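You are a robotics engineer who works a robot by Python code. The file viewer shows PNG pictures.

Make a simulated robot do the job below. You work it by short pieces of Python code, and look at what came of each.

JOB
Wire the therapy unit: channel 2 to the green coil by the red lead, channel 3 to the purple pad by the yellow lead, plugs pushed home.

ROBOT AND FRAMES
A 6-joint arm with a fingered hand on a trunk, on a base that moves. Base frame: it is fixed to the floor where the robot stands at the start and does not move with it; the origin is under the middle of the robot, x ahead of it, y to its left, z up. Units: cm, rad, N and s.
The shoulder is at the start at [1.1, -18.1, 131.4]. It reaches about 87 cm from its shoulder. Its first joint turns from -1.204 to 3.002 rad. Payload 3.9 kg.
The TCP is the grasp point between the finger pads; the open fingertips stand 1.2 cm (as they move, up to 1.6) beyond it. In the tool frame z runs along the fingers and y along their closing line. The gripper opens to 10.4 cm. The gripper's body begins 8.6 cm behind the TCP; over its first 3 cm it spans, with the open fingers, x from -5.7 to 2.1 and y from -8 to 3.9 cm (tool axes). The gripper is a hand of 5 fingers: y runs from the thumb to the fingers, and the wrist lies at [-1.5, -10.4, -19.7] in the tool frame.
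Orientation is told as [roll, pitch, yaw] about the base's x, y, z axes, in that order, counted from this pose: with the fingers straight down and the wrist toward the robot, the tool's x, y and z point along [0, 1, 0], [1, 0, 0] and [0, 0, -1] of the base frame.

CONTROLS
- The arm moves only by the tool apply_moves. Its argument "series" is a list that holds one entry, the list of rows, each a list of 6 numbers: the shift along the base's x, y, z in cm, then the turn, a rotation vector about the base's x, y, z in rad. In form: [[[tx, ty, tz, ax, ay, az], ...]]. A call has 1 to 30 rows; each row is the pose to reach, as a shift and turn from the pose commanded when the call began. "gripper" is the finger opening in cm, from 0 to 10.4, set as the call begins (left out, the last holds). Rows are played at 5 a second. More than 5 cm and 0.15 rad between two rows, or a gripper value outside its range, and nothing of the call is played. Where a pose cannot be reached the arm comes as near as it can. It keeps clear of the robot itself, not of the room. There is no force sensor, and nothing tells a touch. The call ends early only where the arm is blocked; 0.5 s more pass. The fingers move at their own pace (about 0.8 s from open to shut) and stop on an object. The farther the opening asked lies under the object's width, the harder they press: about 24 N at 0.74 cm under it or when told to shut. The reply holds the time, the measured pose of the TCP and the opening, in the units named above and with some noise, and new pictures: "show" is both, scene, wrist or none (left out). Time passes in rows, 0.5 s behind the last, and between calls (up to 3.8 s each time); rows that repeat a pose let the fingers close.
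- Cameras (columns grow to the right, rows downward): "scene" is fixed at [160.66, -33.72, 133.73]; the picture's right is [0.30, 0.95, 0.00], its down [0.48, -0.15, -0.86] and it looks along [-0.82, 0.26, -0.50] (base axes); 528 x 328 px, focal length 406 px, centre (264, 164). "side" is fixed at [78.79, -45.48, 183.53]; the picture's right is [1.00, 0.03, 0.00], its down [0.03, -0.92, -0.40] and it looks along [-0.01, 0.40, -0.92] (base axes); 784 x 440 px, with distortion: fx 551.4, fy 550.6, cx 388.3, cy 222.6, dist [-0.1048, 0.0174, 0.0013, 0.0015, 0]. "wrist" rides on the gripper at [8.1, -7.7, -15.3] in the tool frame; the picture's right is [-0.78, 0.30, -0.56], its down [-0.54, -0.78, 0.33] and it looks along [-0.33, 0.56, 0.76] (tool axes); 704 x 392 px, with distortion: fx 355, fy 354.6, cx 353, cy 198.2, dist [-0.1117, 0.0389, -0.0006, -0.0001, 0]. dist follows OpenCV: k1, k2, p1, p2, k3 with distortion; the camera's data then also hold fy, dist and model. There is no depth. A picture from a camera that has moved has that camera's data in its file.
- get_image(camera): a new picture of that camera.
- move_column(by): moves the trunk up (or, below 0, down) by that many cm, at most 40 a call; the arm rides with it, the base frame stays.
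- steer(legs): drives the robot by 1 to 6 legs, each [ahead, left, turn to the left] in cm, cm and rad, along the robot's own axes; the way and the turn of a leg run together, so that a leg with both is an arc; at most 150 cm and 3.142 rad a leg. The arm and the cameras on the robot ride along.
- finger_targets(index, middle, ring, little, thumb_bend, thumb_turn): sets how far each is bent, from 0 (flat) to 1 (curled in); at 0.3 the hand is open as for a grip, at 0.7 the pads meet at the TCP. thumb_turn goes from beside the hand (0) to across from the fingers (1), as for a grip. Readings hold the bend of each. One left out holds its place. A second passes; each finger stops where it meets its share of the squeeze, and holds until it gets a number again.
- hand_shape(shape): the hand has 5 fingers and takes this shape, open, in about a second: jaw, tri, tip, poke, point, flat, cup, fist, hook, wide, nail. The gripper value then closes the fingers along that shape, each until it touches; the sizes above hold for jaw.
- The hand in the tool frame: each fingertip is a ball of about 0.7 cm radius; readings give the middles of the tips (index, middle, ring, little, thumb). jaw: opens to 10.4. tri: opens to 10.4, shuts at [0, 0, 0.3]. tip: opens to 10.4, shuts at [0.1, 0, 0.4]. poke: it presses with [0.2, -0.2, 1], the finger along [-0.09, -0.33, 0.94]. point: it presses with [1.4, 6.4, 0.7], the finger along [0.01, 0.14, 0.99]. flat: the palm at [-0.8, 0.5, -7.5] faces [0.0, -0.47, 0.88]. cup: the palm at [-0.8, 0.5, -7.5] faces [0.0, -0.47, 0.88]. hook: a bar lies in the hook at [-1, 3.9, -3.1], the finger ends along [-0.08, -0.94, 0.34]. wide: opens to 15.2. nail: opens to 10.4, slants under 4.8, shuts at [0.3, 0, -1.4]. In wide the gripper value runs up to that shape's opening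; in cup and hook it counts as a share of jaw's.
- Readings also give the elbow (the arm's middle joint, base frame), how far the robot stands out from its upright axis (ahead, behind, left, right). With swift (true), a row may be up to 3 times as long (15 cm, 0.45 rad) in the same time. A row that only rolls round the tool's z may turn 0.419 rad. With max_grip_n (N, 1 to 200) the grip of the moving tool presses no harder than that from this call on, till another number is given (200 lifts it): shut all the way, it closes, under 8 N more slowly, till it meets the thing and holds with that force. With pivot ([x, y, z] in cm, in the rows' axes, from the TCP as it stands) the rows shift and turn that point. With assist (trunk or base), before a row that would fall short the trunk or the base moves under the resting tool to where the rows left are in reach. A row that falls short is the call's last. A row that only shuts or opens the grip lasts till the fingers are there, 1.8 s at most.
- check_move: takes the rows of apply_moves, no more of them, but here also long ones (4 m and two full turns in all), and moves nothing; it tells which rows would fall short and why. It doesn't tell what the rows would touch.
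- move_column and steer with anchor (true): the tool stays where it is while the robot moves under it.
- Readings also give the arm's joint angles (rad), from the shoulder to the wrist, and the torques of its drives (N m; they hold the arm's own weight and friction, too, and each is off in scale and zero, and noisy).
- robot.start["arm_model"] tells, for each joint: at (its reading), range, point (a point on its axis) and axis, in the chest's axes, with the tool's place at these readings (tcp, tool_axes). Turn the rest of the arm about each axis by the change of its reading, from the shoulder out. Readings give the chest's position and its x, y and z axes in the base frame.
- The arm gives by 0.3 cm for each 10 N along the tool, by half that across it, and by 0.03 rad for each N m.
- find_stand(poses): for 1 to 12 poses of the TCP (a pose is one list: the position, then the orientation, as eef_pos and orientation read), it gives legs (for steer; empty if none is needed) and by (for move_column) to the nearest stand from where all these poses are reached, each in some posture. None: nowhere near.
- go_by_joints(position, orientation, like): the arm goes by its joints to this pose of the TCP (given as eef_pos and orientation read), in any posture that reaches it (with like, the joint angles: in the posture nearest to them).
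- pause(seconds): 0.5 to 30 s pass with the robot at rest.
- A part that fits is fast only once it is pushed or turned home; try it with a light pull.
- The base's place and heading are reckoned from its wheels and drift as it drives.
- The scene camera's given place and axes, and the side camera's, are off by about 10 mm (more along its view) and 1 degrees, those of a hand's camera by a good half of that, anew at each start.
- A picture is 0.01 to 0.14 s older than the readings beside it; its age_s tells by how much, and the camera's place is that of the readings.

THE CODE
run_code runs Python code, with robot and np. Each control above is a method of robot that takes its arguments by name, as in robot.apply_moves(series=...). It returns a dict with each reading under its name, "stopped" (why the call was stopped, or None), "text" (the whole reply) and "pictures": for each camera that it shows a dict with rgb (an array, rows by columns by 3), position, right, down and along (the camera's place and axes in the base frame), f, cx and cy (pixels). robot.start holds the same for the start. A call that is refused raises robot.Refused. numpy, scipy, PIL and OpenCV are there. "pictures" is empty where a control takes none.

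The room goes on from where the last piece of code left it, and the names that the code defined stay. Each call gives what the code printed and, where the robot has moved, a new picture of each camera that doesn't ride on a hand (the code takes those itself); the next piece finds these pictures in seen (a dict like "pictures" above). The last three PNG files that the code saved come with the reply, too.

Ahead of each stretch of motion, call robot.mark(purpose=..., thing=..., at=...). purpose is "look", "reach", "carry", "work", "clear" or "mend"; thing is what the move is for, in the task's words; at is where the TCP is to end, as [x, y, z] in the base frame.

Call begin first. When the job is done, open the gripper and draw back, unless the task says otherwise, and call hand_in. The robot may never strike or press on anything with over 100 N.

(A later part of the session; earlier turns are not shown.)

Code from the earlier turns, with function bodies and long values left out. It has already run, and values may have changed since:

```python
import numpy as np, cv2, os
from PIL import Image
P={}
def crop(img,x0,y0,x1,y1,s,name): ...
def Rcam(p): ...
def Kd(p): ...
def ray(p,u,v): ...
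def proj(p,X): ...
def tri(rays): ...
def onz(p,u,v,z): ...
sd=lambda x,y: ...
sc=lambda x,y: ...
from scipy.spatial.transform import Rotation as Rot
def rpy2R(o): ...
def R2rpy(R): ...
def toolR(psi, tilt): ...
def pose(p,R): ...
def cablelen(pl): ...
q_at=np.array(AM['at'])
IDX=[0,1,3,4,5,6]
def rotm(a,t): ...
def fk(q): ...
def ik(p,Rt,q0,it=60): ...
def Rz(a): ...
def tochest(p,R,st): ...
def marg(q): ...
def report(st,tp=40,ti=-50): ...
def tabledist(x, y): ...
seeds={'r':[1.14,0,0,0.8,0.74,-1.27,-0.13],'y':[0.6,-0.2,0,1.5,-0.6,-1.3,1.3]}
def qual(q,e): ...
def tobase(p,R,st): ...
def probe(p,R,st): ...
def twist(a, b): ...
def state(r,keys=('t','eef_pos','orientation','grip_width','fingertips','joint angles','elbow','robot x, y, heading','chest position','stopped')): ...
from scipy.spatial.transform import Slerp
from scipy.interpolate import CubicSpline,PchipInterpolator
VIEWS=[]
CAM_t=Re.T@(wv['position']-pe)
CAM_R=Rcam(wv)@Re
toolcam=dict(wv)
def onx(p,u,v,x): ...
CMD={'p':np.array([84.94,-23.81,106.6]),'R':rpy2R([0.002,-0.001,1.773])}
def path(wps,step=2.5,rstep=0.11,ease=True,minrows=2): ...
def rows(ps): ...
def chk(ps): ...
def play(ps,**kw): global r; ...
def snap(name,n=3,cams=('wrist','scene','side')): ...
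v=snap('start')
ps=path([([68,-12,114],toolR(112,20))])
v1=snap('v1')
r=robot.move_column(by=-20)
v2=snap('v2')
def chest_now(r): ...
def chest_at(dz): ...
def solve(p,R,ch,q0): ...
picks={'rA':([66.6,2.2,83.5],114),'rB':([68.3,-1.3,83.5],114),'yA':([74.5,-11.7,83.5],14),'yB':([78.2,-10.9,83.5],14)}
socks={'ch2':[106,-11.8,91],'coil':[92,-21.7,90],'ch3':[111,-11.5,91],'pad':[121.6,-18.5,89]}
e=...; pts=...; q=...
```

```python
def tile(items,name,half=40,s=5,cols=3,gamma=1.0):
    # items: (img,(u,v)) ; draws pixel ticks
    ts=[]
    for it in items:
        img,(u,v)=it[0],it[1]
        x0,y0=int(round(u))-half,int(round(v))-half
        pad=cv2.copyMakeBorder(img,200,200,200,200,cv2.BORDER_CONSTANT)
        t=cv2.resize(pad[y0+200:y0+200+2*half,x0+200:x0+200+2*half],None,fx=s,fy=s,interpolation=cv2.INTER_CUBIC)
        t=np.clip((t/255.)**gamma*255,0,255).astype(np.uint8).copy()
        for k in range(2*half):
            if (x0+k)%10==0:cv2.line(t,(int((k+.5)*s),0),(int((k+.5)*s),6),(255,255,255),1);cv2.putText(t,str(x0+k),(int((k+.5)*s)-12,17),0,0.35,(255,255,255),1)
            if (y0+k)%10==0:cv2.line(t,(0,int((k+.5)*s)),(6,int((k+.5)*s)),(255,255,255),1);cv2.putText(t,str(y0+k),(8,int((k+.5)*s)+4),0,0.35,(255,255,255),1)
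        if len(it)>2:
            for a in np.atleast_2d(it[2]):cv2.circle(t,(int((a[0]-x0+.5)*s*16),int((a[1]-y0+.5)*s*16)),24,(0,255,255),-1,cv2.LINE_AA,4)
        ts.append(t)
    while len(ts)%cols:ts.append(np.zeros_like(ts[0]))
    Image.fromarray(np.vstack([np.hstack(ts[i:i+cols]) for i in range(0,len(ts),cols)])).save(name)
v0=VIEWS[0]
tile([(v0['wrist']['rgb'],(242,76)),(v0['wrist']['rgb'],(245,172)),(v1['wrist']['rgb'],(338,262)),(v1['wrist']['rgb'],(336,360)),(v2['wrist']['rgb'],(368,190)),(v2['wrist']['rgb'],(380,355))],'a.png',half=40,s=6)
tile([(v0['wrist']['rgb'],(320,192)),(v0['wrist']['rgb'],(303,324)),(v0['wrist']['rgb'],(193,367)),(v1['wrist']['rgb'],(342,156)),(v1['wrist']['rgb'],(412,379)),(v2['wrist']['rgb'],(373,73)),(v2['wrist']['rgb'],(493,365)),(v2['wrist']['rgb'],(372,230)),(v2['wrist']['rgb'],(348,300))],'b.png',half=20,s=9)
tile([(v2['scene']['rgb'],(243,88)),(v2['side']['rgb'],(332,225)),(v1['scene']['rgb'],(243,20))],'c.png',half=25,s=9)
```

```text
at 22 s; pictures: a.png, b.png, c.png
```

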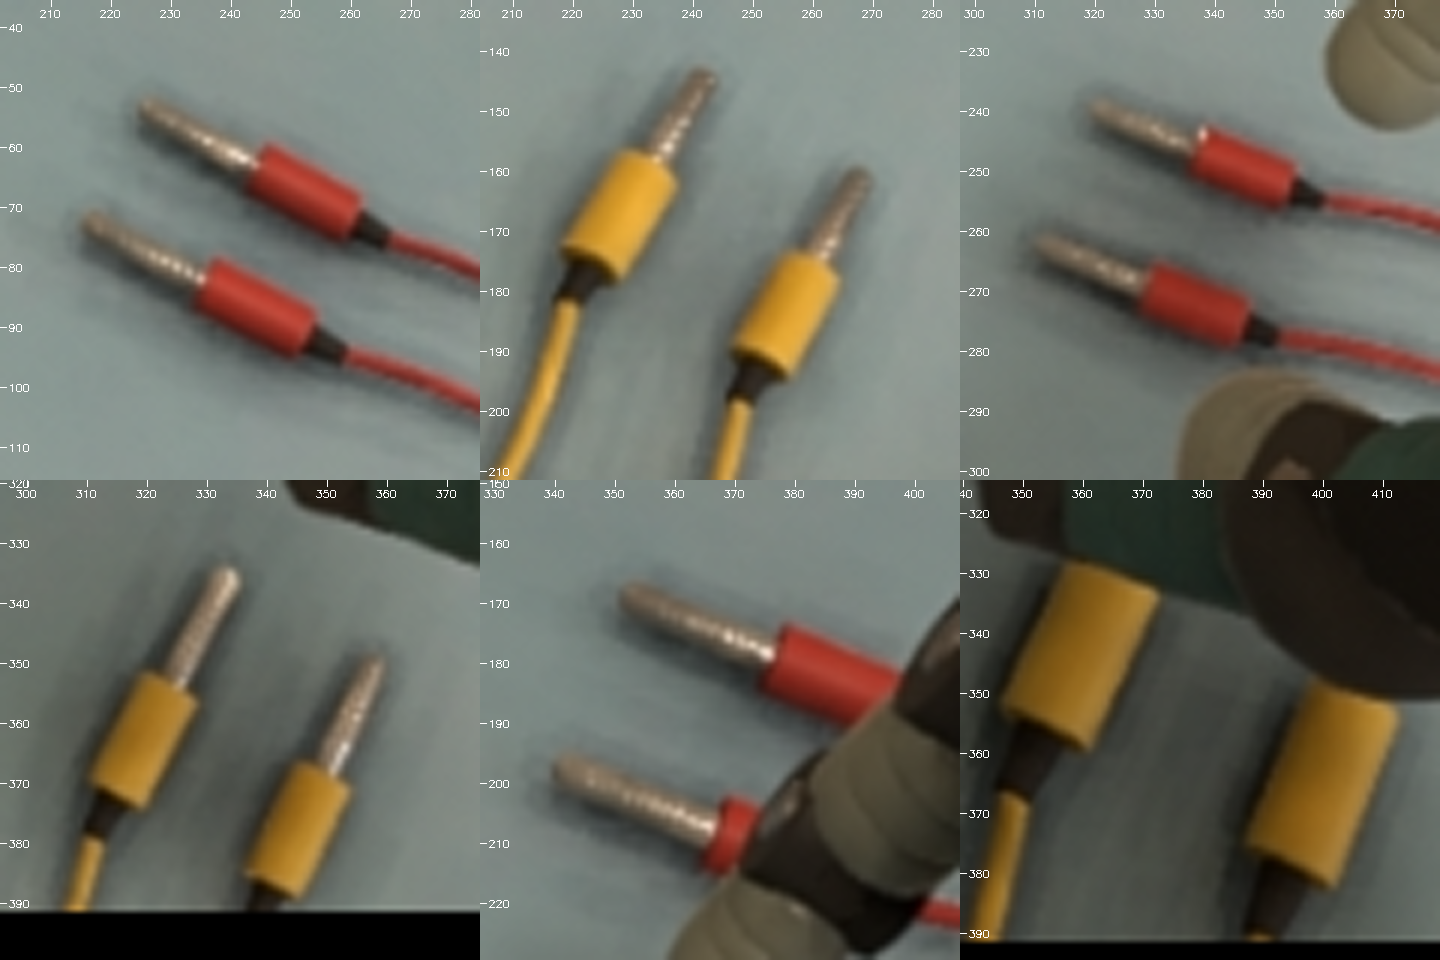

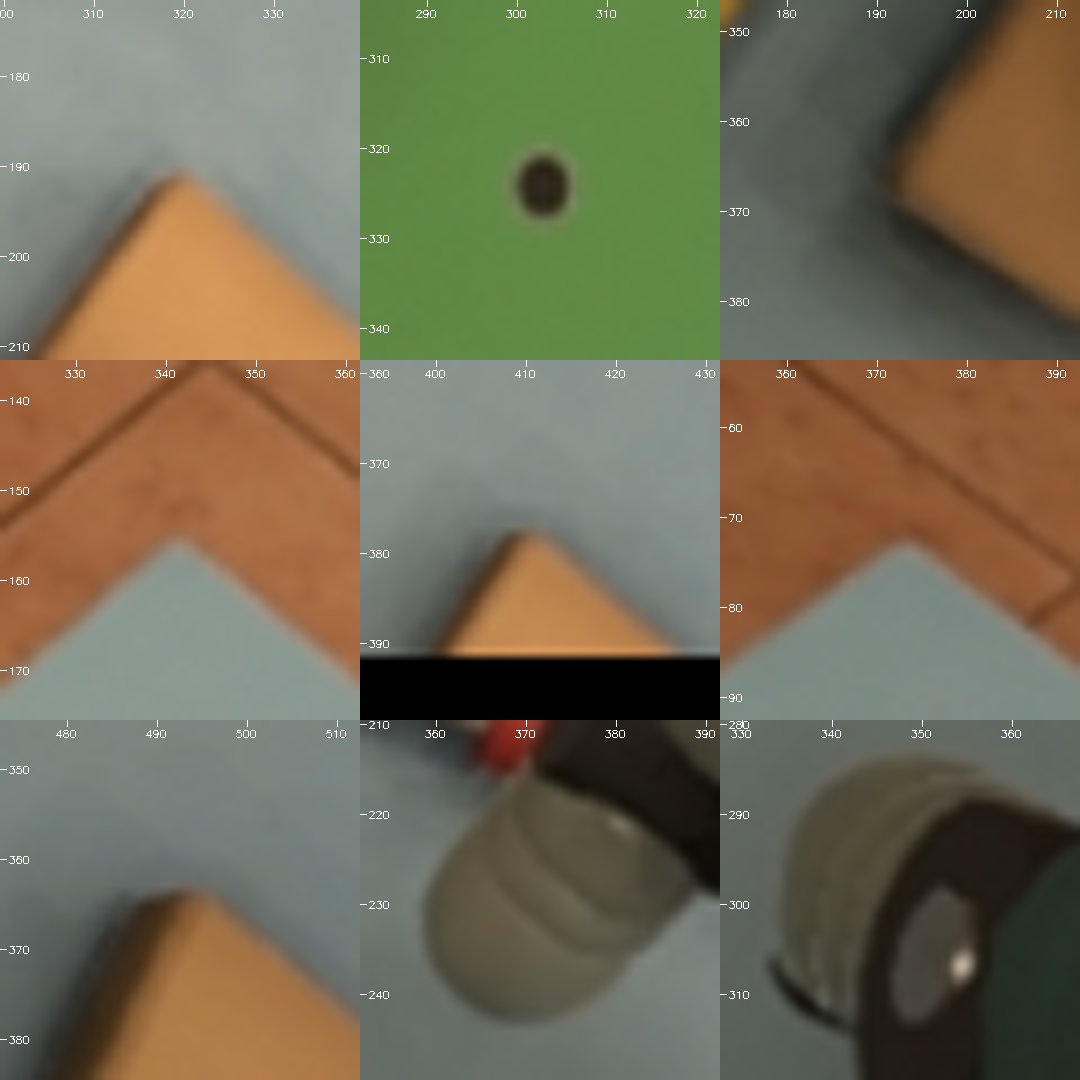

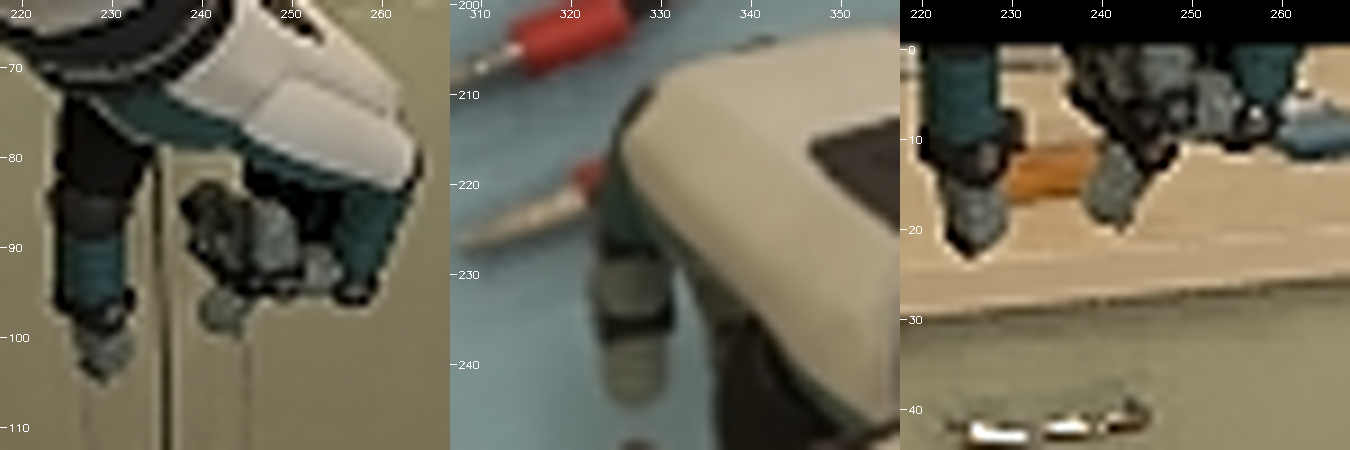

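```python
from scipy.optimize import least_squares
def barrel(img,u,v,col,half=25,k=5):
    x0,y0=int(u)-half,int(v)-half;s=4
    pad=cv2.copyMakeBorder(img,200,200,200,200,cv2.BORDER_CONSTANT)
    t=cv2.resize(pad[y0+200:y0+200+2*half,x0+200:x0+200+2*half].astype(np.float32),None,fx=s,fy=s,interpolation=cv2.INTER_CUBIC)
    f=(t[...,0]-t[...,1])/(t.sum(2)+30) if col=='r' else (t[...,0]-t[...,2])/(t.sum(2)+30)
    c=f[half*s-2:half*s+3,half*s-2:half*s+3].mean();bg=np.median(f)
    m=(f>bg+0.45*(c-bg)).astype(np.uint8);kk=int(k*s)|1
    m=cv2.morphologyEx(m,cv2.MORPH_OPEN,cv2.getStructuringElement(cv2.MORPH_ELLIPSE,(kk,kk)))
    n,l=cv2.connectedComponents(m);ys,xs=np.nonzero(l==l[half*s,half*s])
    return (x0+(xs.mean()+.5)/s-.5,y0+(ys.mean()+.5)/s-.5)
def dot(img,u,v,rad=4):
    g=img.astype(float).sum(2);ys,xs=np.mgrid[:g.shape[0],:g.shape[1]]
    for _ in range(3):
        d=np.hypot(xs-u,ys-v);m=d<=rad;lo=g[m].min();hi=np.median(g[(d>rad-1)&(d<=rad+0.5)])
        w=np.clip((lo+0.7*(hi-lo)-g[m]),0,None);u,v=(w*xs[m]).sum()/w.sum(),(w*ys[m]).sum()/w.sum()
    return (u,v)
OBS=[] # (cam,view index,name,uv,sigma)
def ob(cam,vi,d,sig=0.5):
    for k,uv in d.items():OBS.append((cam,vi,k,np.array(uv,float),sig))
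w0,w1,w2=[VIEWS[i]['wrist']['rgb'] for i in range(3)]
ob('wrist',0,{'rA_tip':(226.5,53.5),'rA_rel':(266.2,75.5),'rB_tip':(217.2,72.8),'rB_rel':(259.2,94.7),'yA_tip':(241.7,144.8),'yA_rel':(219.2,181.7),'yB_tip':(267.5,161.5),'yB_rel':(248,198.3),'b_nl':(319.5,190.6),'b_nr':(191.6,367.8),'coil':dot(w0,303,324,5)})
ob('wrist',0,{'rA':barrel(w0,252,67,'r'),'rB':barrel(w0,244,87,'r'),'yA':barrel(w0,228,167,'y'),'yB':barrel(w0,255,184,'y')},0.4)
ob('wrist',1,{'rA_tip':(320.8,240.2),'rA_rel':(358,254.7),'rB_tip':(311.8,262.2),'rB_rel':(350.5,277.5),'yA_tip':(333.3,336.2),'yA_rel':(311,379.2),'yB_tip':(357.7,350.8),'t_fl':(341.4,154.9),'b_nl':(410.1,376.9)})
ob('wrist',1,{'rA':barrel(w1,345,249,'r'),'rB':barrel(w1,337,272,'r'),'yA':barrel(w1,319,363,'y'),'yB':barrel(w1,345,378,'y')},0.4)
ob('wrist',2,{'rA_tip':(353.2,169.2),'rB_tip':(342.3,198),'yA_rel':(348.8,366.7),'yB_rel':(389.7,390.5),'t_fl':(373.3,72.3),'b_nl':(494.2,362.8)})
ob('wrist',2,{'#0':(369.7,232.1),'#4':(348.3,297.4)},1.0)
ob('wrist',0,{'#0':(388.5,181),'#4':(326,375)},2.0)
ob('scene',2,{'#4':(228.8,101.3),'#0':(242.3,96.6)},0.7);ob('scene',1,{'#4':(226,18.5),'#0':(241.3,16.2)},0.7);ob('scene',0,{'#4':(170,82.5),'#0':(225,71.7)},0.7);ob('side',2,{'#0':(327,241.3)},0.8)
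si,se=P['side']['rgb'],P['scene']['rgb']
for k in('ch1','ch2','ch3','coil','pad'):
    ob('side',0,{k:dot(si,*sd(*pts_[k][0]),3.5)} if False else {k:dot(si,*sd(*{'ch1':(678,373),'ch2':(757,370),'ch3':(836,366),'coil':(531,530),'pad':(1012,488)}[k]),3.5)},0.3)
    ob('scene',0,{k:dot(se,*sc(*{'ch1':(637,320),'ch2':(679,377),'ch3':(725,441),'coil':(409,279),'pad':(655,685)}[k]),3)},0.3)
for k,a,b in[('rA',(122,190),(665,79)),('rB',(143,238),(625,97)),('yA',(241,393),(503,168)),('yB',(301,378),(538,195))]:
    ob('side',0,{k:barrel(si,*sd(*a),k[0],k=4)},0.4);ob('scene',0,{k:barrel(se,*sc(*b),k[0],k=3)},0.4)
s9=lambda x,y:(290+(x+.5)/9-.5,185+(y+.5)/9-.5)
s12=lambda x,y:(230+(x+.5)/12-.5,115+(y+.5)/12-.5)
ob('side',0,{'rA_tip':s9(110,231),'rB_tip':s9(172,376),'yA_tip':s9(593,610),'yB_tip':s9(772,573),'rA_rel':s9(370,129),'rB_rel':s9(432,274),'yA_rel':s9(659,874),'yB_rel':s9(838,828),'b_nl':sd(407,290),'b_nr':sd(436,698),'b_fl':sd(1018,263),'t_fl':(264.5,148),'t_nr':(256.5,435)},0.7)
ob('scene',0,{'rA_tip':s12(566,130),'rB_tip':s12(443,177),'yA_tip':s12(343,403),'yB_tip':s12(443,479),'b_nl':sc(668,232),'b_nr':sc(230,324),'b_fl':sc(1084,745),'t_nr':sc(7,128)},0.7)
FIX={'scene':P['scene'],'side':P['side']}
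def adj(p,x):
    R=Rot.from_rotvec(x[3:6]).as_matrix()@Rcam(p);q=dict(p);q.update(position=np.array(p['position'])+x[:3],right=R[0],down=R[1],along=R[2]);return q
def toolpose(vw):
    w=vw['wrist'];Rw=Rcam(w);U,_,Vt=np.linalg.svd(Rw);Rw=U@Vt
    R=Rw.T@CAM_R;return np.array(w['position'])-R@CAM_t,R
# nominal mount from all readings
Rs=[Rcam(vw['wrist'])@rpy2R(vw['r']['orientation']) for vw in VIEWS];U,_,Vt=np.linalg.svd(np.mean(Rs,0));CAM_R=U@Vt
ts=[rpy2R(vw['r']['orientation']).T@(vw['wrist']['position']-vw['r']['eef_pos']) for vw in VIEWS];print(np.array(ts));CAM_t=np.mean(ts,0)
toolcam.update(position=CAM_t,right=CAM_R[0],down=CAM_R[1],along=CAM_R[2])
SAME=[(['rA','rB','yA','yB'],0.05),(['ch1','ch2','ch3'],0.02),(['b_nl','b_nr','b_fl'],0.08),(['t_fl','t_nr'],0.08)]
SOL={}
def vpose(vi,dv=None):
    p,R=toolpose(VIEWS[vi])
    if dv is None:dv=SOL.get('dv',{}).get(vi,np.zeros(6))
    return p+dv[:3],Rot.from_rotvec(dv[3:]).as_matrix()@R
def wcam(p,R,tc):
    q=dict(tc);Rw=Rcam(tc)@R.T;q.update(position=p+R@tc['position'],right=Rw[0],down=Rw[1],along=Rw[2]);return q
def BA(verbose=True):
    names=sorted({o[2] for o in OBS if o[2][0] not in '#@'});tn=sorted({o[2] for o in OBS if o[2][0]=='@'})
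    vis=sorted({o[1] for o in OBS if o[0]=='wrist' or o[2][0] in '#@'})
    X0=[]
    for n in names:
        if n in SOL.get('X',{}):X0.append(SOL['X'][n]);continue
        rs=[ray(VIEWS[o[1]]['wrist'] if o[0]=='wrist' else FIX[o[0]],*o[3]) for o in OBS if o[2]==n]
        X0.append(tri(rs)[0] if len(rs)>1 else rs[0][0]+30*rs[0][1])
    for n in tn:X0.append(SOL.get('X',{}).get(n,np.array([3.4,0,2.8])))
    alln=names+tn
    x0=np.r_[SOL.get('c',np.zeros(18)),np.zeros(6*len(vis)),np.ravel(X0)]
    groups={}
    for o in OBS:groups.setdefault((o[0],o[1]),[]).append(o)
    def unpack(x):
        return adj(toolcam,x[:6]),{'scene':adj(FIX['scene'],x[6:12]),'side':adj(FIX['side'],x[12:18])},{v:x[18+6*i:24+6*i] for i,v in enumerate(vis)},dict(zip(alln,x[18+6*len(vis):].reshape(-1,3)))
    def f(x,rep=False):
        tc,fx,dv,X=unpack(x);out=[];rp=[]
        for (c,vi),os_ in groups.items():
            if vi in dv:p,R=vpose(vi,dv[vi])
            cam=wcam(p,R,tc) if c=='wrist' else fx[c]
            Xs=np.array([p+R@np.array(VIEWS[vi]['r']['fingertips'][int(o[2][1])]) if o[2][0]=='#' else p+R@X[o[2]] if o[2][0]=='@' else X[o[2]] for o in os_])
            e=proj(cam,Xs)-np.array([o[3] for o in os_]);out.append((e/np.array([[o[4]] for o in os_])).ravel())
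            rp+=[(c,vi,o[2],ee) for o,ee in zip(os_,e)]
        if rep:return rp
        out+=[x[:3]/0.5,x[3:6]/0.01,x[6:9]/2.5,x[9:12]/0.025,x[12:15]/2.5,x[15:18]/0.025]
        for v in vis:out+=[dv[v][:3]/0.05,dv[v][3:]/0.002]
        for g,s in SAME:
            z=np.array([X[n][2] for n in g if n in X]);out.append((z-z.mean())/s)
        for fn in EXTRA:out.append(np.atleast_1d(fn(X)))
        return np.concatenate(out)
    s=least_squares(f,x0,loss='soft_l1',f_scale=2,x_scale='jac',max_nfev=40)
    tc,fx,dv,X=unpack(s.x);C=np.linalg.pinv(s.jac.T@s.jac);sg=np.sqrt(np.diag(C))
    SOL.update(c=s.x[:18],tc=tc,fx=fx,dv=dv,X=X,sg=dict(zip(alln,sg[18+6*len(vis):].reshape(-1,3))))
    print('cost',s.cost,'n',len(s.fun)-len(s.x));print('wrist',s.x[:3],np.degrees(s.x[3:6]),'+-',sg[:3],np.degrees(sg[3:6]))
    if verbose:
        print('scene',s.x[6:9],np.degrees(s.x[9:12]),'side',s.x[12:15],np.degrees(s.x[15:18]))
        for n in alln:print(n,X[n],SOL['sg'][n])
    for c,vi,n,e in f(s.x,True):
        if np.linalg.norm(e)>1.3:print('  res',c,vi,n,e)
EXTRA=[]
BA()
```

```text
[[  8.09  -7.61 -15.22]
 [  8.01  -7.63 -15.28]
 [  8.26  -7.77 -15.17]]
cost 16.865173989891126 n 114
wrist [ 0.28 -0.25  0.1 ] [0.29 0.42 0.21] +- [0.1  0.09 0.11] [0.2  0.22 0.2 ]
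scene [ 1.69 -3.71  0.57] [ 1.66 -1.59 -1.1 ] side [ 0.44 -0.05 -0.37] [ 0.02 -0.9  -2.4 ]
b_fl [126.89  -3.    80.85] [0.29 0.32 0.21]
b_nl [84.93 -4.22 80.83] [0.12 0.14 0.19]
b_nr [ 85.84 -31.13  80.88] [0.12 0.12 0.2 ]
ch1 [101.12 -12.66  87.13] [0.15 0.16 0.17]
ch2 [106.12 -12.5   87.13] [0.17 0.18 0.17]
ch3 [111.13 -12.34  87.13] [0.19 0.2  0.17]
coil [ 91.68 -21.91  85.68] [0.11 0.11 0.16]
pad [121.73 -19.91  85.26] [0.26 0.22 0.21]
rA [65.77  3.45 80.74] [0.14 0.15 0.18]
rA_rel [67.75  4.54 80.46] [0.15 0.24 0.34]
rA_tip [61.97  1.97 80.62] [0.15 0.19 0.26]
rB [67.32 -0.21 80.74] [0.13 0.14 0.18]
rB_rel [69.34  0.85 80.51] [0.13 0.21 0.33]
rB_tip [63.54 -1.69 80.62] [0.13 0.16 0.25]
t_fl [52.87 17.5  79.88] [0.23 0.3  0.28]
t_nr [ 55.54 -41.71  79.88] [0.25 0.19 0.27]
yA [ 74.03 -11.33  80.74] [0.1  0.11 0.18]
yA_rel [ 74.57 -13.52  80.67] [0.1  0.12 0.26]
yA_tip [73.08 -7.42 80.64] [0.11 0.14 0.23]
yB [ 77.89 -10.39  80.74] [0.1  0.12 0.18]
yB_rel [ 78.43 -12.61  80.69] [0.11 0.13 0.27]
yB_tip [76.97 -6.53 80.6 ] [0.11 0.14 0.23]
  res wrist 0 #4 [-1.88 -1.27]
  res wrist 2 #4 [0.35 2.26]
at 22 s; pictures: none, as the robot has not moved
```

```python
X=SOL['X']
def track(ps,ch,q0,show=3):
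    q=np.array(q0,float);out=[]
    for i,(p,R) in enumerate(ps):
        qn,e,pts=solve(p,R,ch,q);dq=np.abs(qn-q).max();q=qn;out.append((q.copy(),e,pts,dq))
        if show and(i%show==0 or i==len(ps)-1):print('  %2d'%i,np.array(p),'e%.1f'%e,q[IDX],'dq%.2f'%dq,'elb',pts[2],'w',pts[4])
    return out
for tl in(36,30):
    chk(path([(X['rA'],toolR(111.5,tl))]))
for dz in(-20,-24,-28,-32):
    for k in('rA','rB'):
        q=np.array(r['joint angles'])
        for p,R in path([(X[k],toolR(111.5,35))],step=1):q,e,pts=solve(p,R,chest_at(dz),q)
        print(dz,k,'%.2f'%e,q[IDX],pts[2],pts[4])
```

```text
11 rows: would fall short: row 10, 11 (row 10: the arm is stretched; short by 1.5 cm and 0.017 rad; the last pose is in reach with the trunk moved by -15.0 cm; with assist the robot looks for a place from which the rows are in reach)
11 rows: would fall short: row 10, 11 (row 10: the arm is stretched; short by 0.6 cm and 0.0 rad; the last pose is in reach with the trunk moved by -15.0 cm; with assist the robot looks for a place from which the rows are in reach)
-20 rA 3.26 [ 1.41  0.29  0.3   0.89 -1.22 -0.39] [ 73.53 -34.   103.8 ] [80.36 -4.1  96.49]
-20 rB 0.00 [ 1.22  0.34  0.64  0.93 -1.33 -0.27] [ 75.63 -35.98  98.24] [82.81 -5.34 96.04]
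-24 rA 1.20 [ 1.64  0.3   0.03  0.85 -1.17 -0.47] [ 73.48 -32.52 105.95] [80.68 -3.38 96.33]
-24 rB 0.00 [ 1.19  0.36  0.88  0.94 -1.44 -0.12] [ 76.35 -36.02  92.59] [82.81 -5.34 96.04]
-28 rA 0.02 [ 1.5   0.32  0.5   0.85 -1.38 -0.23] [ 74.   -32.36  96.35] [81.26 -1.69 96.04]
-28 rB 0.02 [ 1.22  0.38  1.02  0.95 -1.53 -0.02] [ 76.85 -35.38  88.44] [82.81 -5.35 96.04]
-32 rA 0.00 [ 1.48  0.33  0.72  0.86 -1.5  -0.1 ] [ 74.38 -31.96  90.72] [81.26 -1.67 96.04]
-32 rB 0.01 [ 1.27  0.4   1.11  0.96 -1.61  0.06] [ 77.16 -34.38  85.04] [82.81 -5.35 96.04]
at 22 s; pictures: scene, side
```

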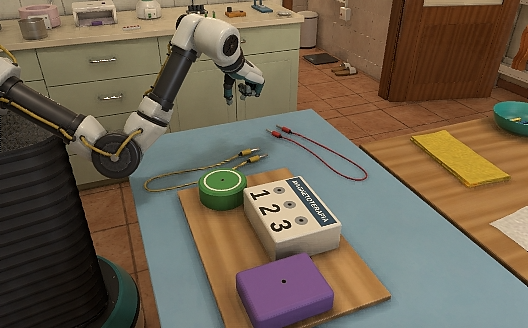

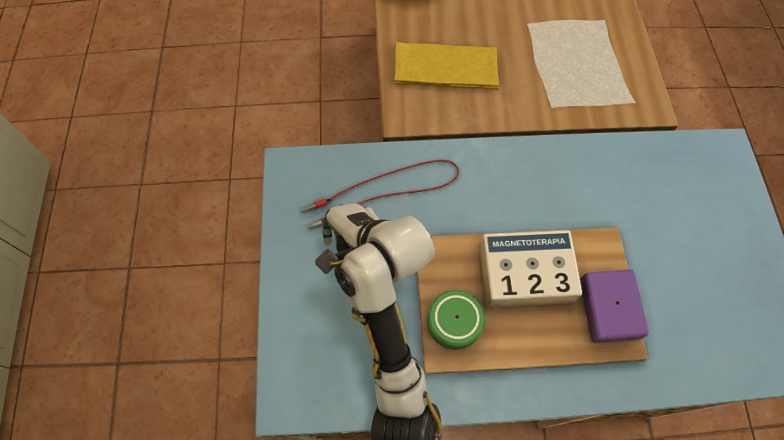

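```python
TILT=35
PINCH=np.array([0,-0.1,0.35])
Rg=toolR(111.5,TILT);pg=X['rA']-Rg@PINCH;print(pg)
ps=path([(pg+[0.3,-2.2,13.3],Rg)]);t=chk(ps)
if 'every row' in t:
    robot.mark(purpose='reach',thing='red lead',at=[float(a) for a in pg])
    play(ps,gripper=2.9)
    v3=snap('v3')
    r=robot.move_column(by=-8.5);print(r['text'])
    CMD['p']=np.array(r['eef_pos']);CMD['R']=rpy2R(r['orientation'])
    v4=snap('v4');Image.fromarray(v3['wrist']['rgb']).save('w1.png');Image.fromarray(v4['wrist']['rgb']).save('w2.png')
```

```text
[65.92  3.62 81.03]
7 rows: every row is in reach
t 24.1 pos [66.29  1.71 94.14] err [ 0.07  0.29 -0.19] rot err [-0.27  0.21 -0.29] grip 2.59 stopped None
  q [1.426, 0.319, 0.0, 0.696, 0.836, -1.51, -0.089] tq [17.82, 2.4, 0.09, 7.55, 0.34, 0.75, -0.07] elbow [74.44, -34.27, 104.0] chest [54.06, -73.76, 111.07]
  tips [0.08, 2.06, 0.38] [-0.04, -2.22, 0.28] bend [0.59, 0.93, 0.95, 0.96, 0.6, 1.0]
t: 25.8
eef_pos: [66.14, 1.38, 85.83]
orientation: [0.617, 0.005, 1.94]
grip_width: 2.59
shape: tip
bend: [0.59, 0.93, 0.95, 0.96, 0.6, 1.0]
fingertips: [[0.08, 2.06, 0.38], [-0.9, -0.39, -4.73], [-2.5, -0.66, -5.52], [-3.69, -0.83, -6.08], [-0.04, -2.22, 0.28]]
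joint angles: [1.377, 0.367, 0.0, 1.07, 0.911, -1.635, 0.086]
joint torques: [16.07, 4.27, 0.16, 7.06, 0.33, 0.84, -0.16]
elbow: [75.81, -33.09, 89.71]
trunk travel left (down, up): [-13.1, 32.6]
robot x, y, heading: [54.0, -74.88, 1.772]
stands out: [77.7, 30.4, 28.4, 46.6]
chest position: [53.28, -70.52, 101.88]
chest axes: [[-0.1936, 0.9419, -0.2746], [-0.9797, -0.2005, 0.0027], [-0.0525, 0.2695, 0.9616]]
at 26 s; pictures: scene, side, w1.png, w2.png
```

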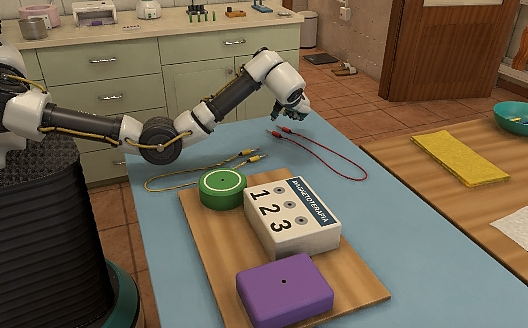

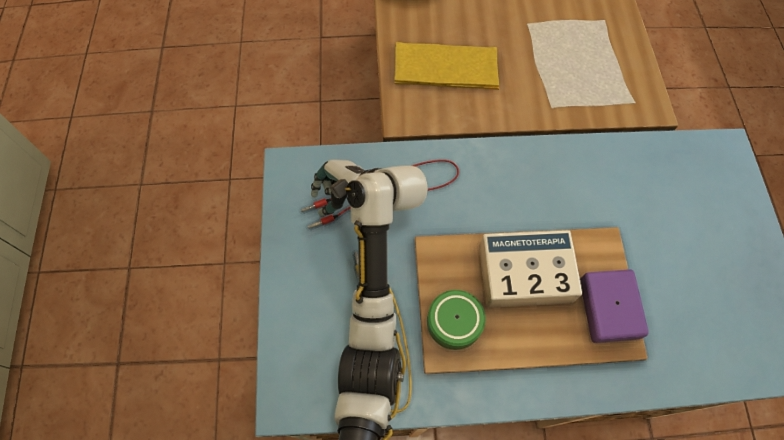

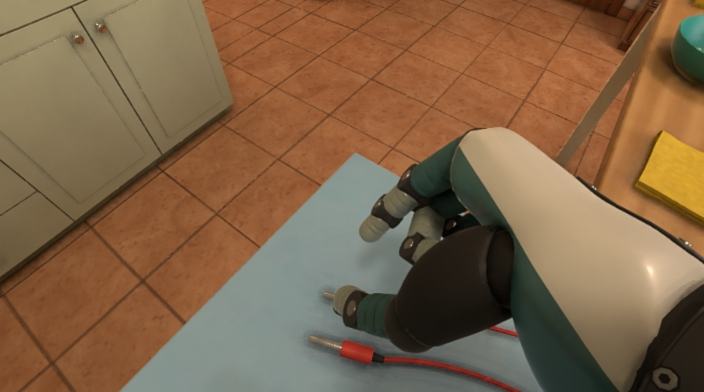

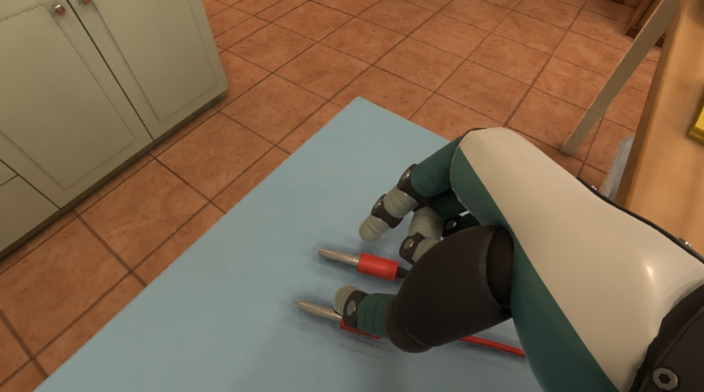

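```python
def pw(vi,Xs):
    return proj(wcam(*vpose(vi),SOL['tc']),np.array(Xs))
X=SOL['X']
def show(vi,names,half=20,s=9):
    uv=pw(vi,[X[n] for n in names]);print(vi,dict(zip(names,np.round(uv,1).tolist())))
    return [(VIEWS[vi]['wrist']['rgb'],u,u) for u in uv]
it=show(3,['rA_tip','rB_tip','rB','rB_rel','t_fl'])+show(4,['rA_tip','rA','rB_tip','t_fl'])
tile(it,'a.png',half=24,s=8)
for vi in(3,4):
    p,R=vpose(vi);T=np.array(VIEWS[vi]['r']['fingertips'])[[0,4]]@R.T+p
    print(proj(SOL['fx']['scene'],T),proj(SOL['fx']['side'],T))
p,R=vpose(4);T=np.array(VIEWS[4]['r']['fingertips'])[[0,4]]@R.T+p
a=proj(SOL['fx']['scene'],T);b=proj(SOL['fx']['side'],T)
tile([(v4['scene']['rgb'],a.mean(0),a),(v4['side']['rgb'],b.mean(0),b)],'b.png',half=25,s=10,cols=2)
```

```text
3 {'rA_tip': [323.5, 294.7], 'rB_tip': [308.8, 338.2], 'rB': [354.8, 353.1], 'rB_rel': [382.0, 359.1], 't_fl': [353.1, 152.2]}
4 {'rA_tip': [318.7, 252.1], 'rA': [374.5, 267.6], 'rB_tip': [299.1, 305.2], 't_fl': [355.3, 96.5]}
[[286.66  85.51]
 [275.4   89.43]] [[309.58 172.27]
 [317.92 191.06]]
[[284.91 113.17]
 [274.03 117.57]] [[314.84 193.41]
 [322.72 211.28]]
at 26 s; pictures: a.png, b.png
```

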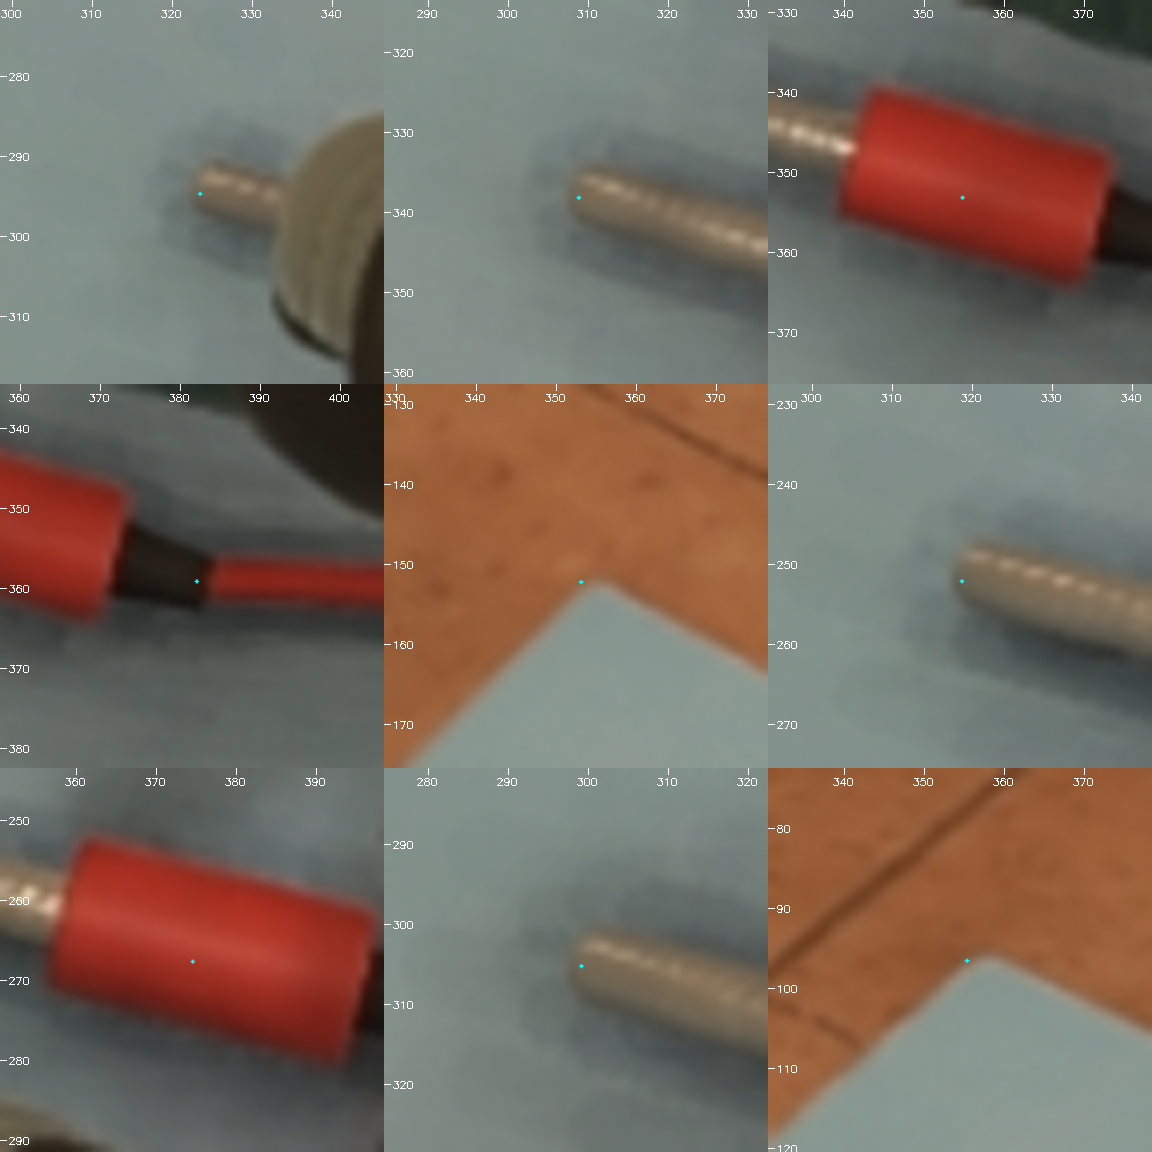

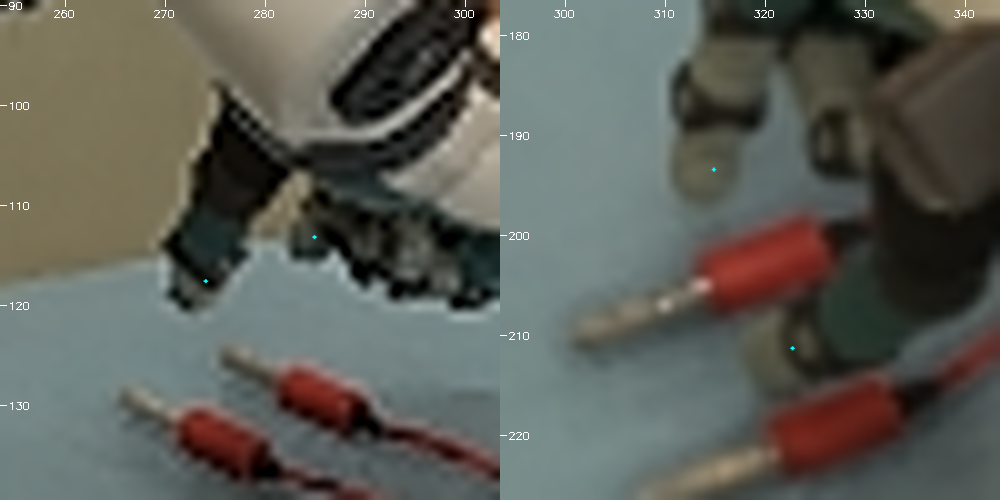

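```python
w3,w4=VIEWS[3]['wrist']['rgb'],VIEWS[4]['wrist']['rgb']
ob('wrist',3,{'rA_tip':(325.7,293.9),'rB_tip':(311.2,337.6),'rB_rel':(383.8,359.1),'t_fl':(355.1,151.5)})
ob('wrist',3,{'rB':barrel(w3,356,352,'r',half=35,k=7)},0.4)
ob('wrist',4,{'rA_tip':(321.7,251.3),'rB_tip':(301.9,304.6),'t_fl':(357.6,95.5)})
ob('wrist',4,{'rA':barrel(w4,377,266,'r',half=40,k=7)},0.4)
ob('side',4,{'#0':(313.9,193.8),'#4':(321.6,211.8)},0.6);ob('scene',4,{'#0':(284.6,113.1),'#4':(273.3,117.6)},0.7)
BA();X=SOL['X']
for k in('rA','rB','yA','yB'):
    d=X[k+'_tip']-X[k];print(k,np.linalg.norm(d),np.degrees(np.arctan2(d[1],d[0])))
print(SOL['dv'])
```

```text
cost 20.577633043307394 n 140
wrist [ 0.35 -0.28  0.12] [0.33 0.17 0.1 ] +- [0.09 0.07 0.1 ] [0.15 0.16 0.18]
scene [ 1.62 -4.15  0.71] [ 1.72 -1.89 -1.11] side [ 0.4  -0.37 -0.5 ] [-0.2  -0.99 -2.59]
b_fl [127.    -3.1   80.88] [0.26 0.28 0.18]
b_nl [85.05 -4.18 80.86] [0.09 0.11 0.16]
b_nr [ 85.86 -31.11  80.9 ] [0.11 0.1  0.18]
ch1 [101.19 -12.71  87.17] [0.13 0.14 0.16]
ch2 [106.2  -12.57  87.17] [0.15 0.16 0.16]
ch3 [111.2  -12.43  87.17] [0.17 0.17 0.16]
coil [ 91.73 -21.93  85.69] [0.1  0.1  0.14]
pad [121.76 -20.03  85.28] [0.24 0.2  0.2 ]
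rA [65.89  3.62 80.72] [0.07 0.08 0.13]
rA_rel [67.89  4.67 80.48] [0.1  0.21 0.31]
rA_tip [62.09  2.15 80.57] [0.08 0.09 0.16]
rB [67.42 -0.06 80.72] [0.07 0.08 0.13]
rB_rel [69.48  0.88 80.65] [0.07 0.1  0.2 ]
rB_tip [63.66 -1.56 80.61] [0.07 0.07 0.15]
t_fl [53.03 17.79 79.83] [0.15 0.19 0.2 ]
t_nr [ 55.54 -41.56  79.82] [0.23 0.17 0.21]
yA [ 74.12 -11.24  80.72] [0.07 0.08 0.13]
yA_rel [ 74.65 -13.45  80.67] [0.07 0.1  0.24]
yA_tip [73.18 -7.33 80.63] [0.08 0.11 0.2 ]
yB [ 77.98 -10.32  80.73] [0.08 0.09 0.13]
yB_rel [ 78.51 -12.57  80.72] [0.09 0.12 0.26]
yB_tip [77.08 -6.45 80.61] [0.08 0.11 0.2 ]
  res wrist 0 #4 [-1.34 -1.66]
  res wrist 2 #0 [-0.31 -1.55]
  res wrist 2 #4 [0.51 1.89]
rA 4.074686195208984 -158.79906526134948
rB 4.04604359966267 -158.2760657882912
yA 4.023889273429202 103.41333220850663
yB 3.9719723713011676 103.22422561486431
{0: array([ 0.01, -0.01, -0.02, -0.  , -0.  , -0.  ]), 1: array([-0.02, -0.01,  0.01, -0.  ,  0.  , -0.  ]), 2: array([ 0.03,  0.07,  0.02,  0.  , -0.  , -0.  ]), 3: array([-0.01, -0.02,  0.01, -0.  ,  0.  ,  0.  ]), 4: array([-0.01, -0.01, -0.01, -0.  , -0.  ,  0.  ])}
at 26 s; pictures: none, as the robot has not moved
```

```python
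Rg=toolR(111.3,TILT);pg=X['rA']+[0,0,0.12]-Rg@PINCH;print(pg)
ps=path([(pg+[0,0,2.3],Rg),(pg,Rg)],step=1.0);t=chk(ps)
o=track(ps,chest_now(r),r['joint angles'],show=2)
if 'every row' in t and min(a[2][2][2] for a in o)>87:
    robot.mark(purpose='reach',thing='red lead',at=[float(a) for a in pg])
    play(ps)
    v5=snap('v5');vi=len(VIEWS)-1
    p,R=vpose(vi);T=np.array(r['fingertips'])[[0,4]]@R.T+p;print('tips',T,'mid-plug',T.mean(0)-X['rA'])
    uv=pw(vi,[X['rA'],X['rA_tip'],X['rB'],T[0],T[1]])
    tile([(v5['wrist']['rgb'],(350,265),uv)],'a.png',half=90,s=5,cols=1)
    a=proj(SOL['fx']['scene'],T);b=proj(SOL['fx']['side'],T)
    tile([(v5['scene']['rgb'],a.mean(0),a),(v5['side']['rgb'],b.mean(0),b)],'b.png',half=25,s=10,cols=2)
```

```text
[66.04  3.79 81.13]
7 rows: every row is in reach
   0 [66.11  2.05 85.48] e0.0 [ 1.41  0.37  0.99  0.9  -1.61  0.04] dq0.08 elb [ 75.52 -32.21  90.37] w [ 81.62  -3.07 100.76]
   2 [66.05  3.5  84.27] e0.0 [ 1.47  0.35  0.83  0.87 -1.55 -0.04] dq0.08 elb [ 74.8  -31.54  92.13] w [81.54 -1.66 99.55]
   4 [66.04  3.79 82.64] e0.0 [ 1.46  0.34  0.79  0.87 -1.52 -0.08] dq0.01 elb [ 74.69 -31.58  91.94] w [81.51 -1.4  97.93]
   6 [66.04  3.79 81.13] e0.0 [ 1.44  0.34  0.78  0.88 -1.49 -0.1 ] dq0.01 elb [ 74.7  -31.75  91.36] w [81.51 -1.39 96.42]
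t 27.8 pos [65.99  3.97 81.15] err [-0.05  0.18  0.02] rot err [0.37 0.15 0.03] grip 2.71 stopped None
  q [1.445, 0.335, 0.0, 0.785, 0.871, -1.489, -0.094] tq [14.02, 2.58, 0.12, 5.08, -0.06, 0.24, -0.38] elbow [74.95, -31.96, 91.43] chest [53.28, -70.55, 101.89]
  tips [0.08, 2.06, 0.38] [0.17, -2.19, 0.29] bend [0.58, 0.93, 0.95, 0.96, 0.6, 1.0]
tips [[65.2   5.89 80.98]
 [66.72  1.93 81.07]] mid-plug [0.07 0.29 0.3 ]
at 28 s; pictures: scene, side, a.png, b.png
```

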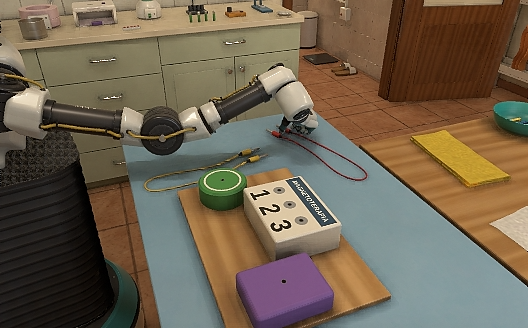

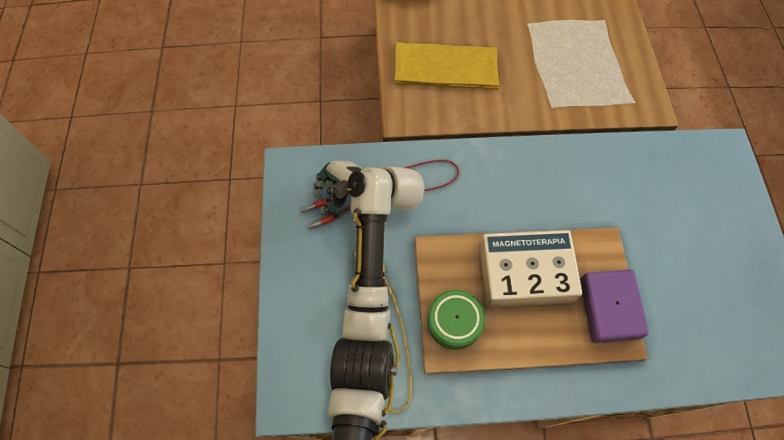

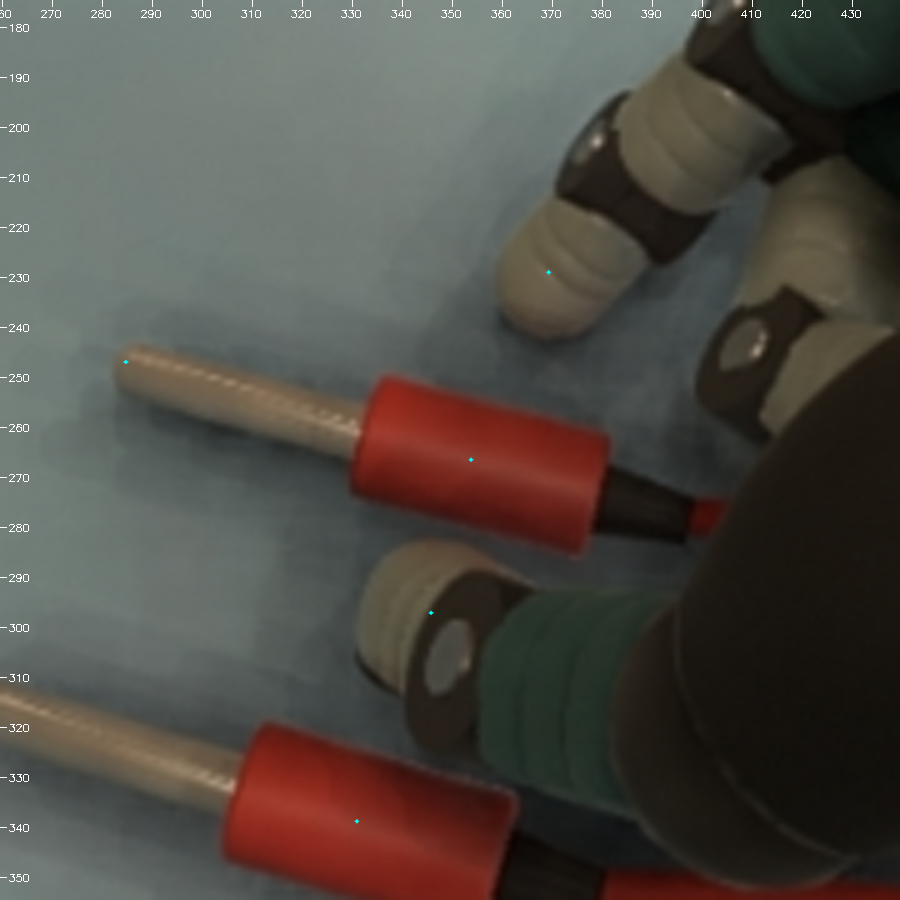

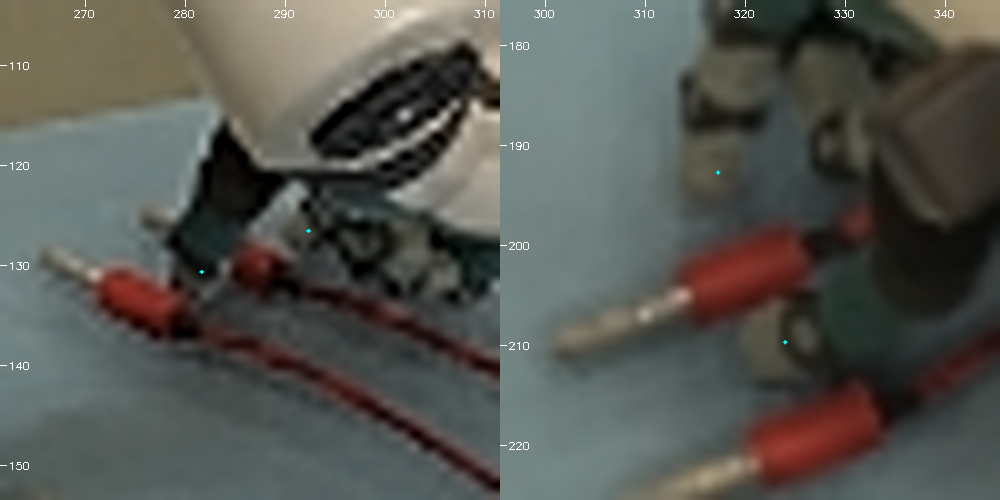

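```python
ob('wrist',5,{'rA_tip':(287.2,247.6),'rA':barrel(v5['wrist']['rgb'],355,267,'r',half=45,k=9),'rA_rel':(398,278.3)},0.6)
ob('wrist',5,{'#0':(370.3,230.8),'#4':(345.3,296.7)},1.0)
robot.mark(purpose='reach',thing='red lead',at=[float(a) for a in pg])
p1=CMD['p']-0.15*Rg[:,1]
play([(p1,Rg)]*5,gripper=0,max_grip_n=7)
def look(name,c=(345,262),half=90):
    v=snap(name);vi=len(VIEWS)-1
    p,R=vpose(vi);T=np.array(r['fingertips'])[[0,4]]@R.T+p;print('view',vi,'tips',T)
    tile([(v['wrist']['rgb'],c,pw(vi,T))],'a.png',half=half,s=max(2,int(450/half)),cols=1,gamma=0.75)
    a=proj(SOL['fx']['scene'],T);b=proj(SOL['fx']['side'],T)
    tile([(v['scene']['rgb'],a.mean(0),a),(v['side']['rgb'],b.mean(0),b)],'b.png',half=40,s=8,cols=2)
    return v
v6=look('v6')
```

```text
t 29.3 pos [66.08  3.88 81.11] err [-0.01  0.23 -0.02] rot err [0.34 0.08 0.03] grip 1.04 stopped None
  q [1.433, 0.339, 0.0, 0.808, 0.876, -1.494, -0.086] tq [13.72, 4.28, 0.11, 5.74, -0.22, 0.45, -0.36] elbow [74.99, -32.08, 90.88] chest [53.26, -70.55, 101.88]
  tips [0.06, 0.92, 0.43] [0.21, -1.39, 0.31] bend [0.68, 0.95, 0.98, 0.99, 0.65, 1.0]
view 6 tips [[65.52  4.64 80.96]
 [66.31  2.46 81.12]]
at 29 s; pictures: scene, side, a.png, b.png
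```

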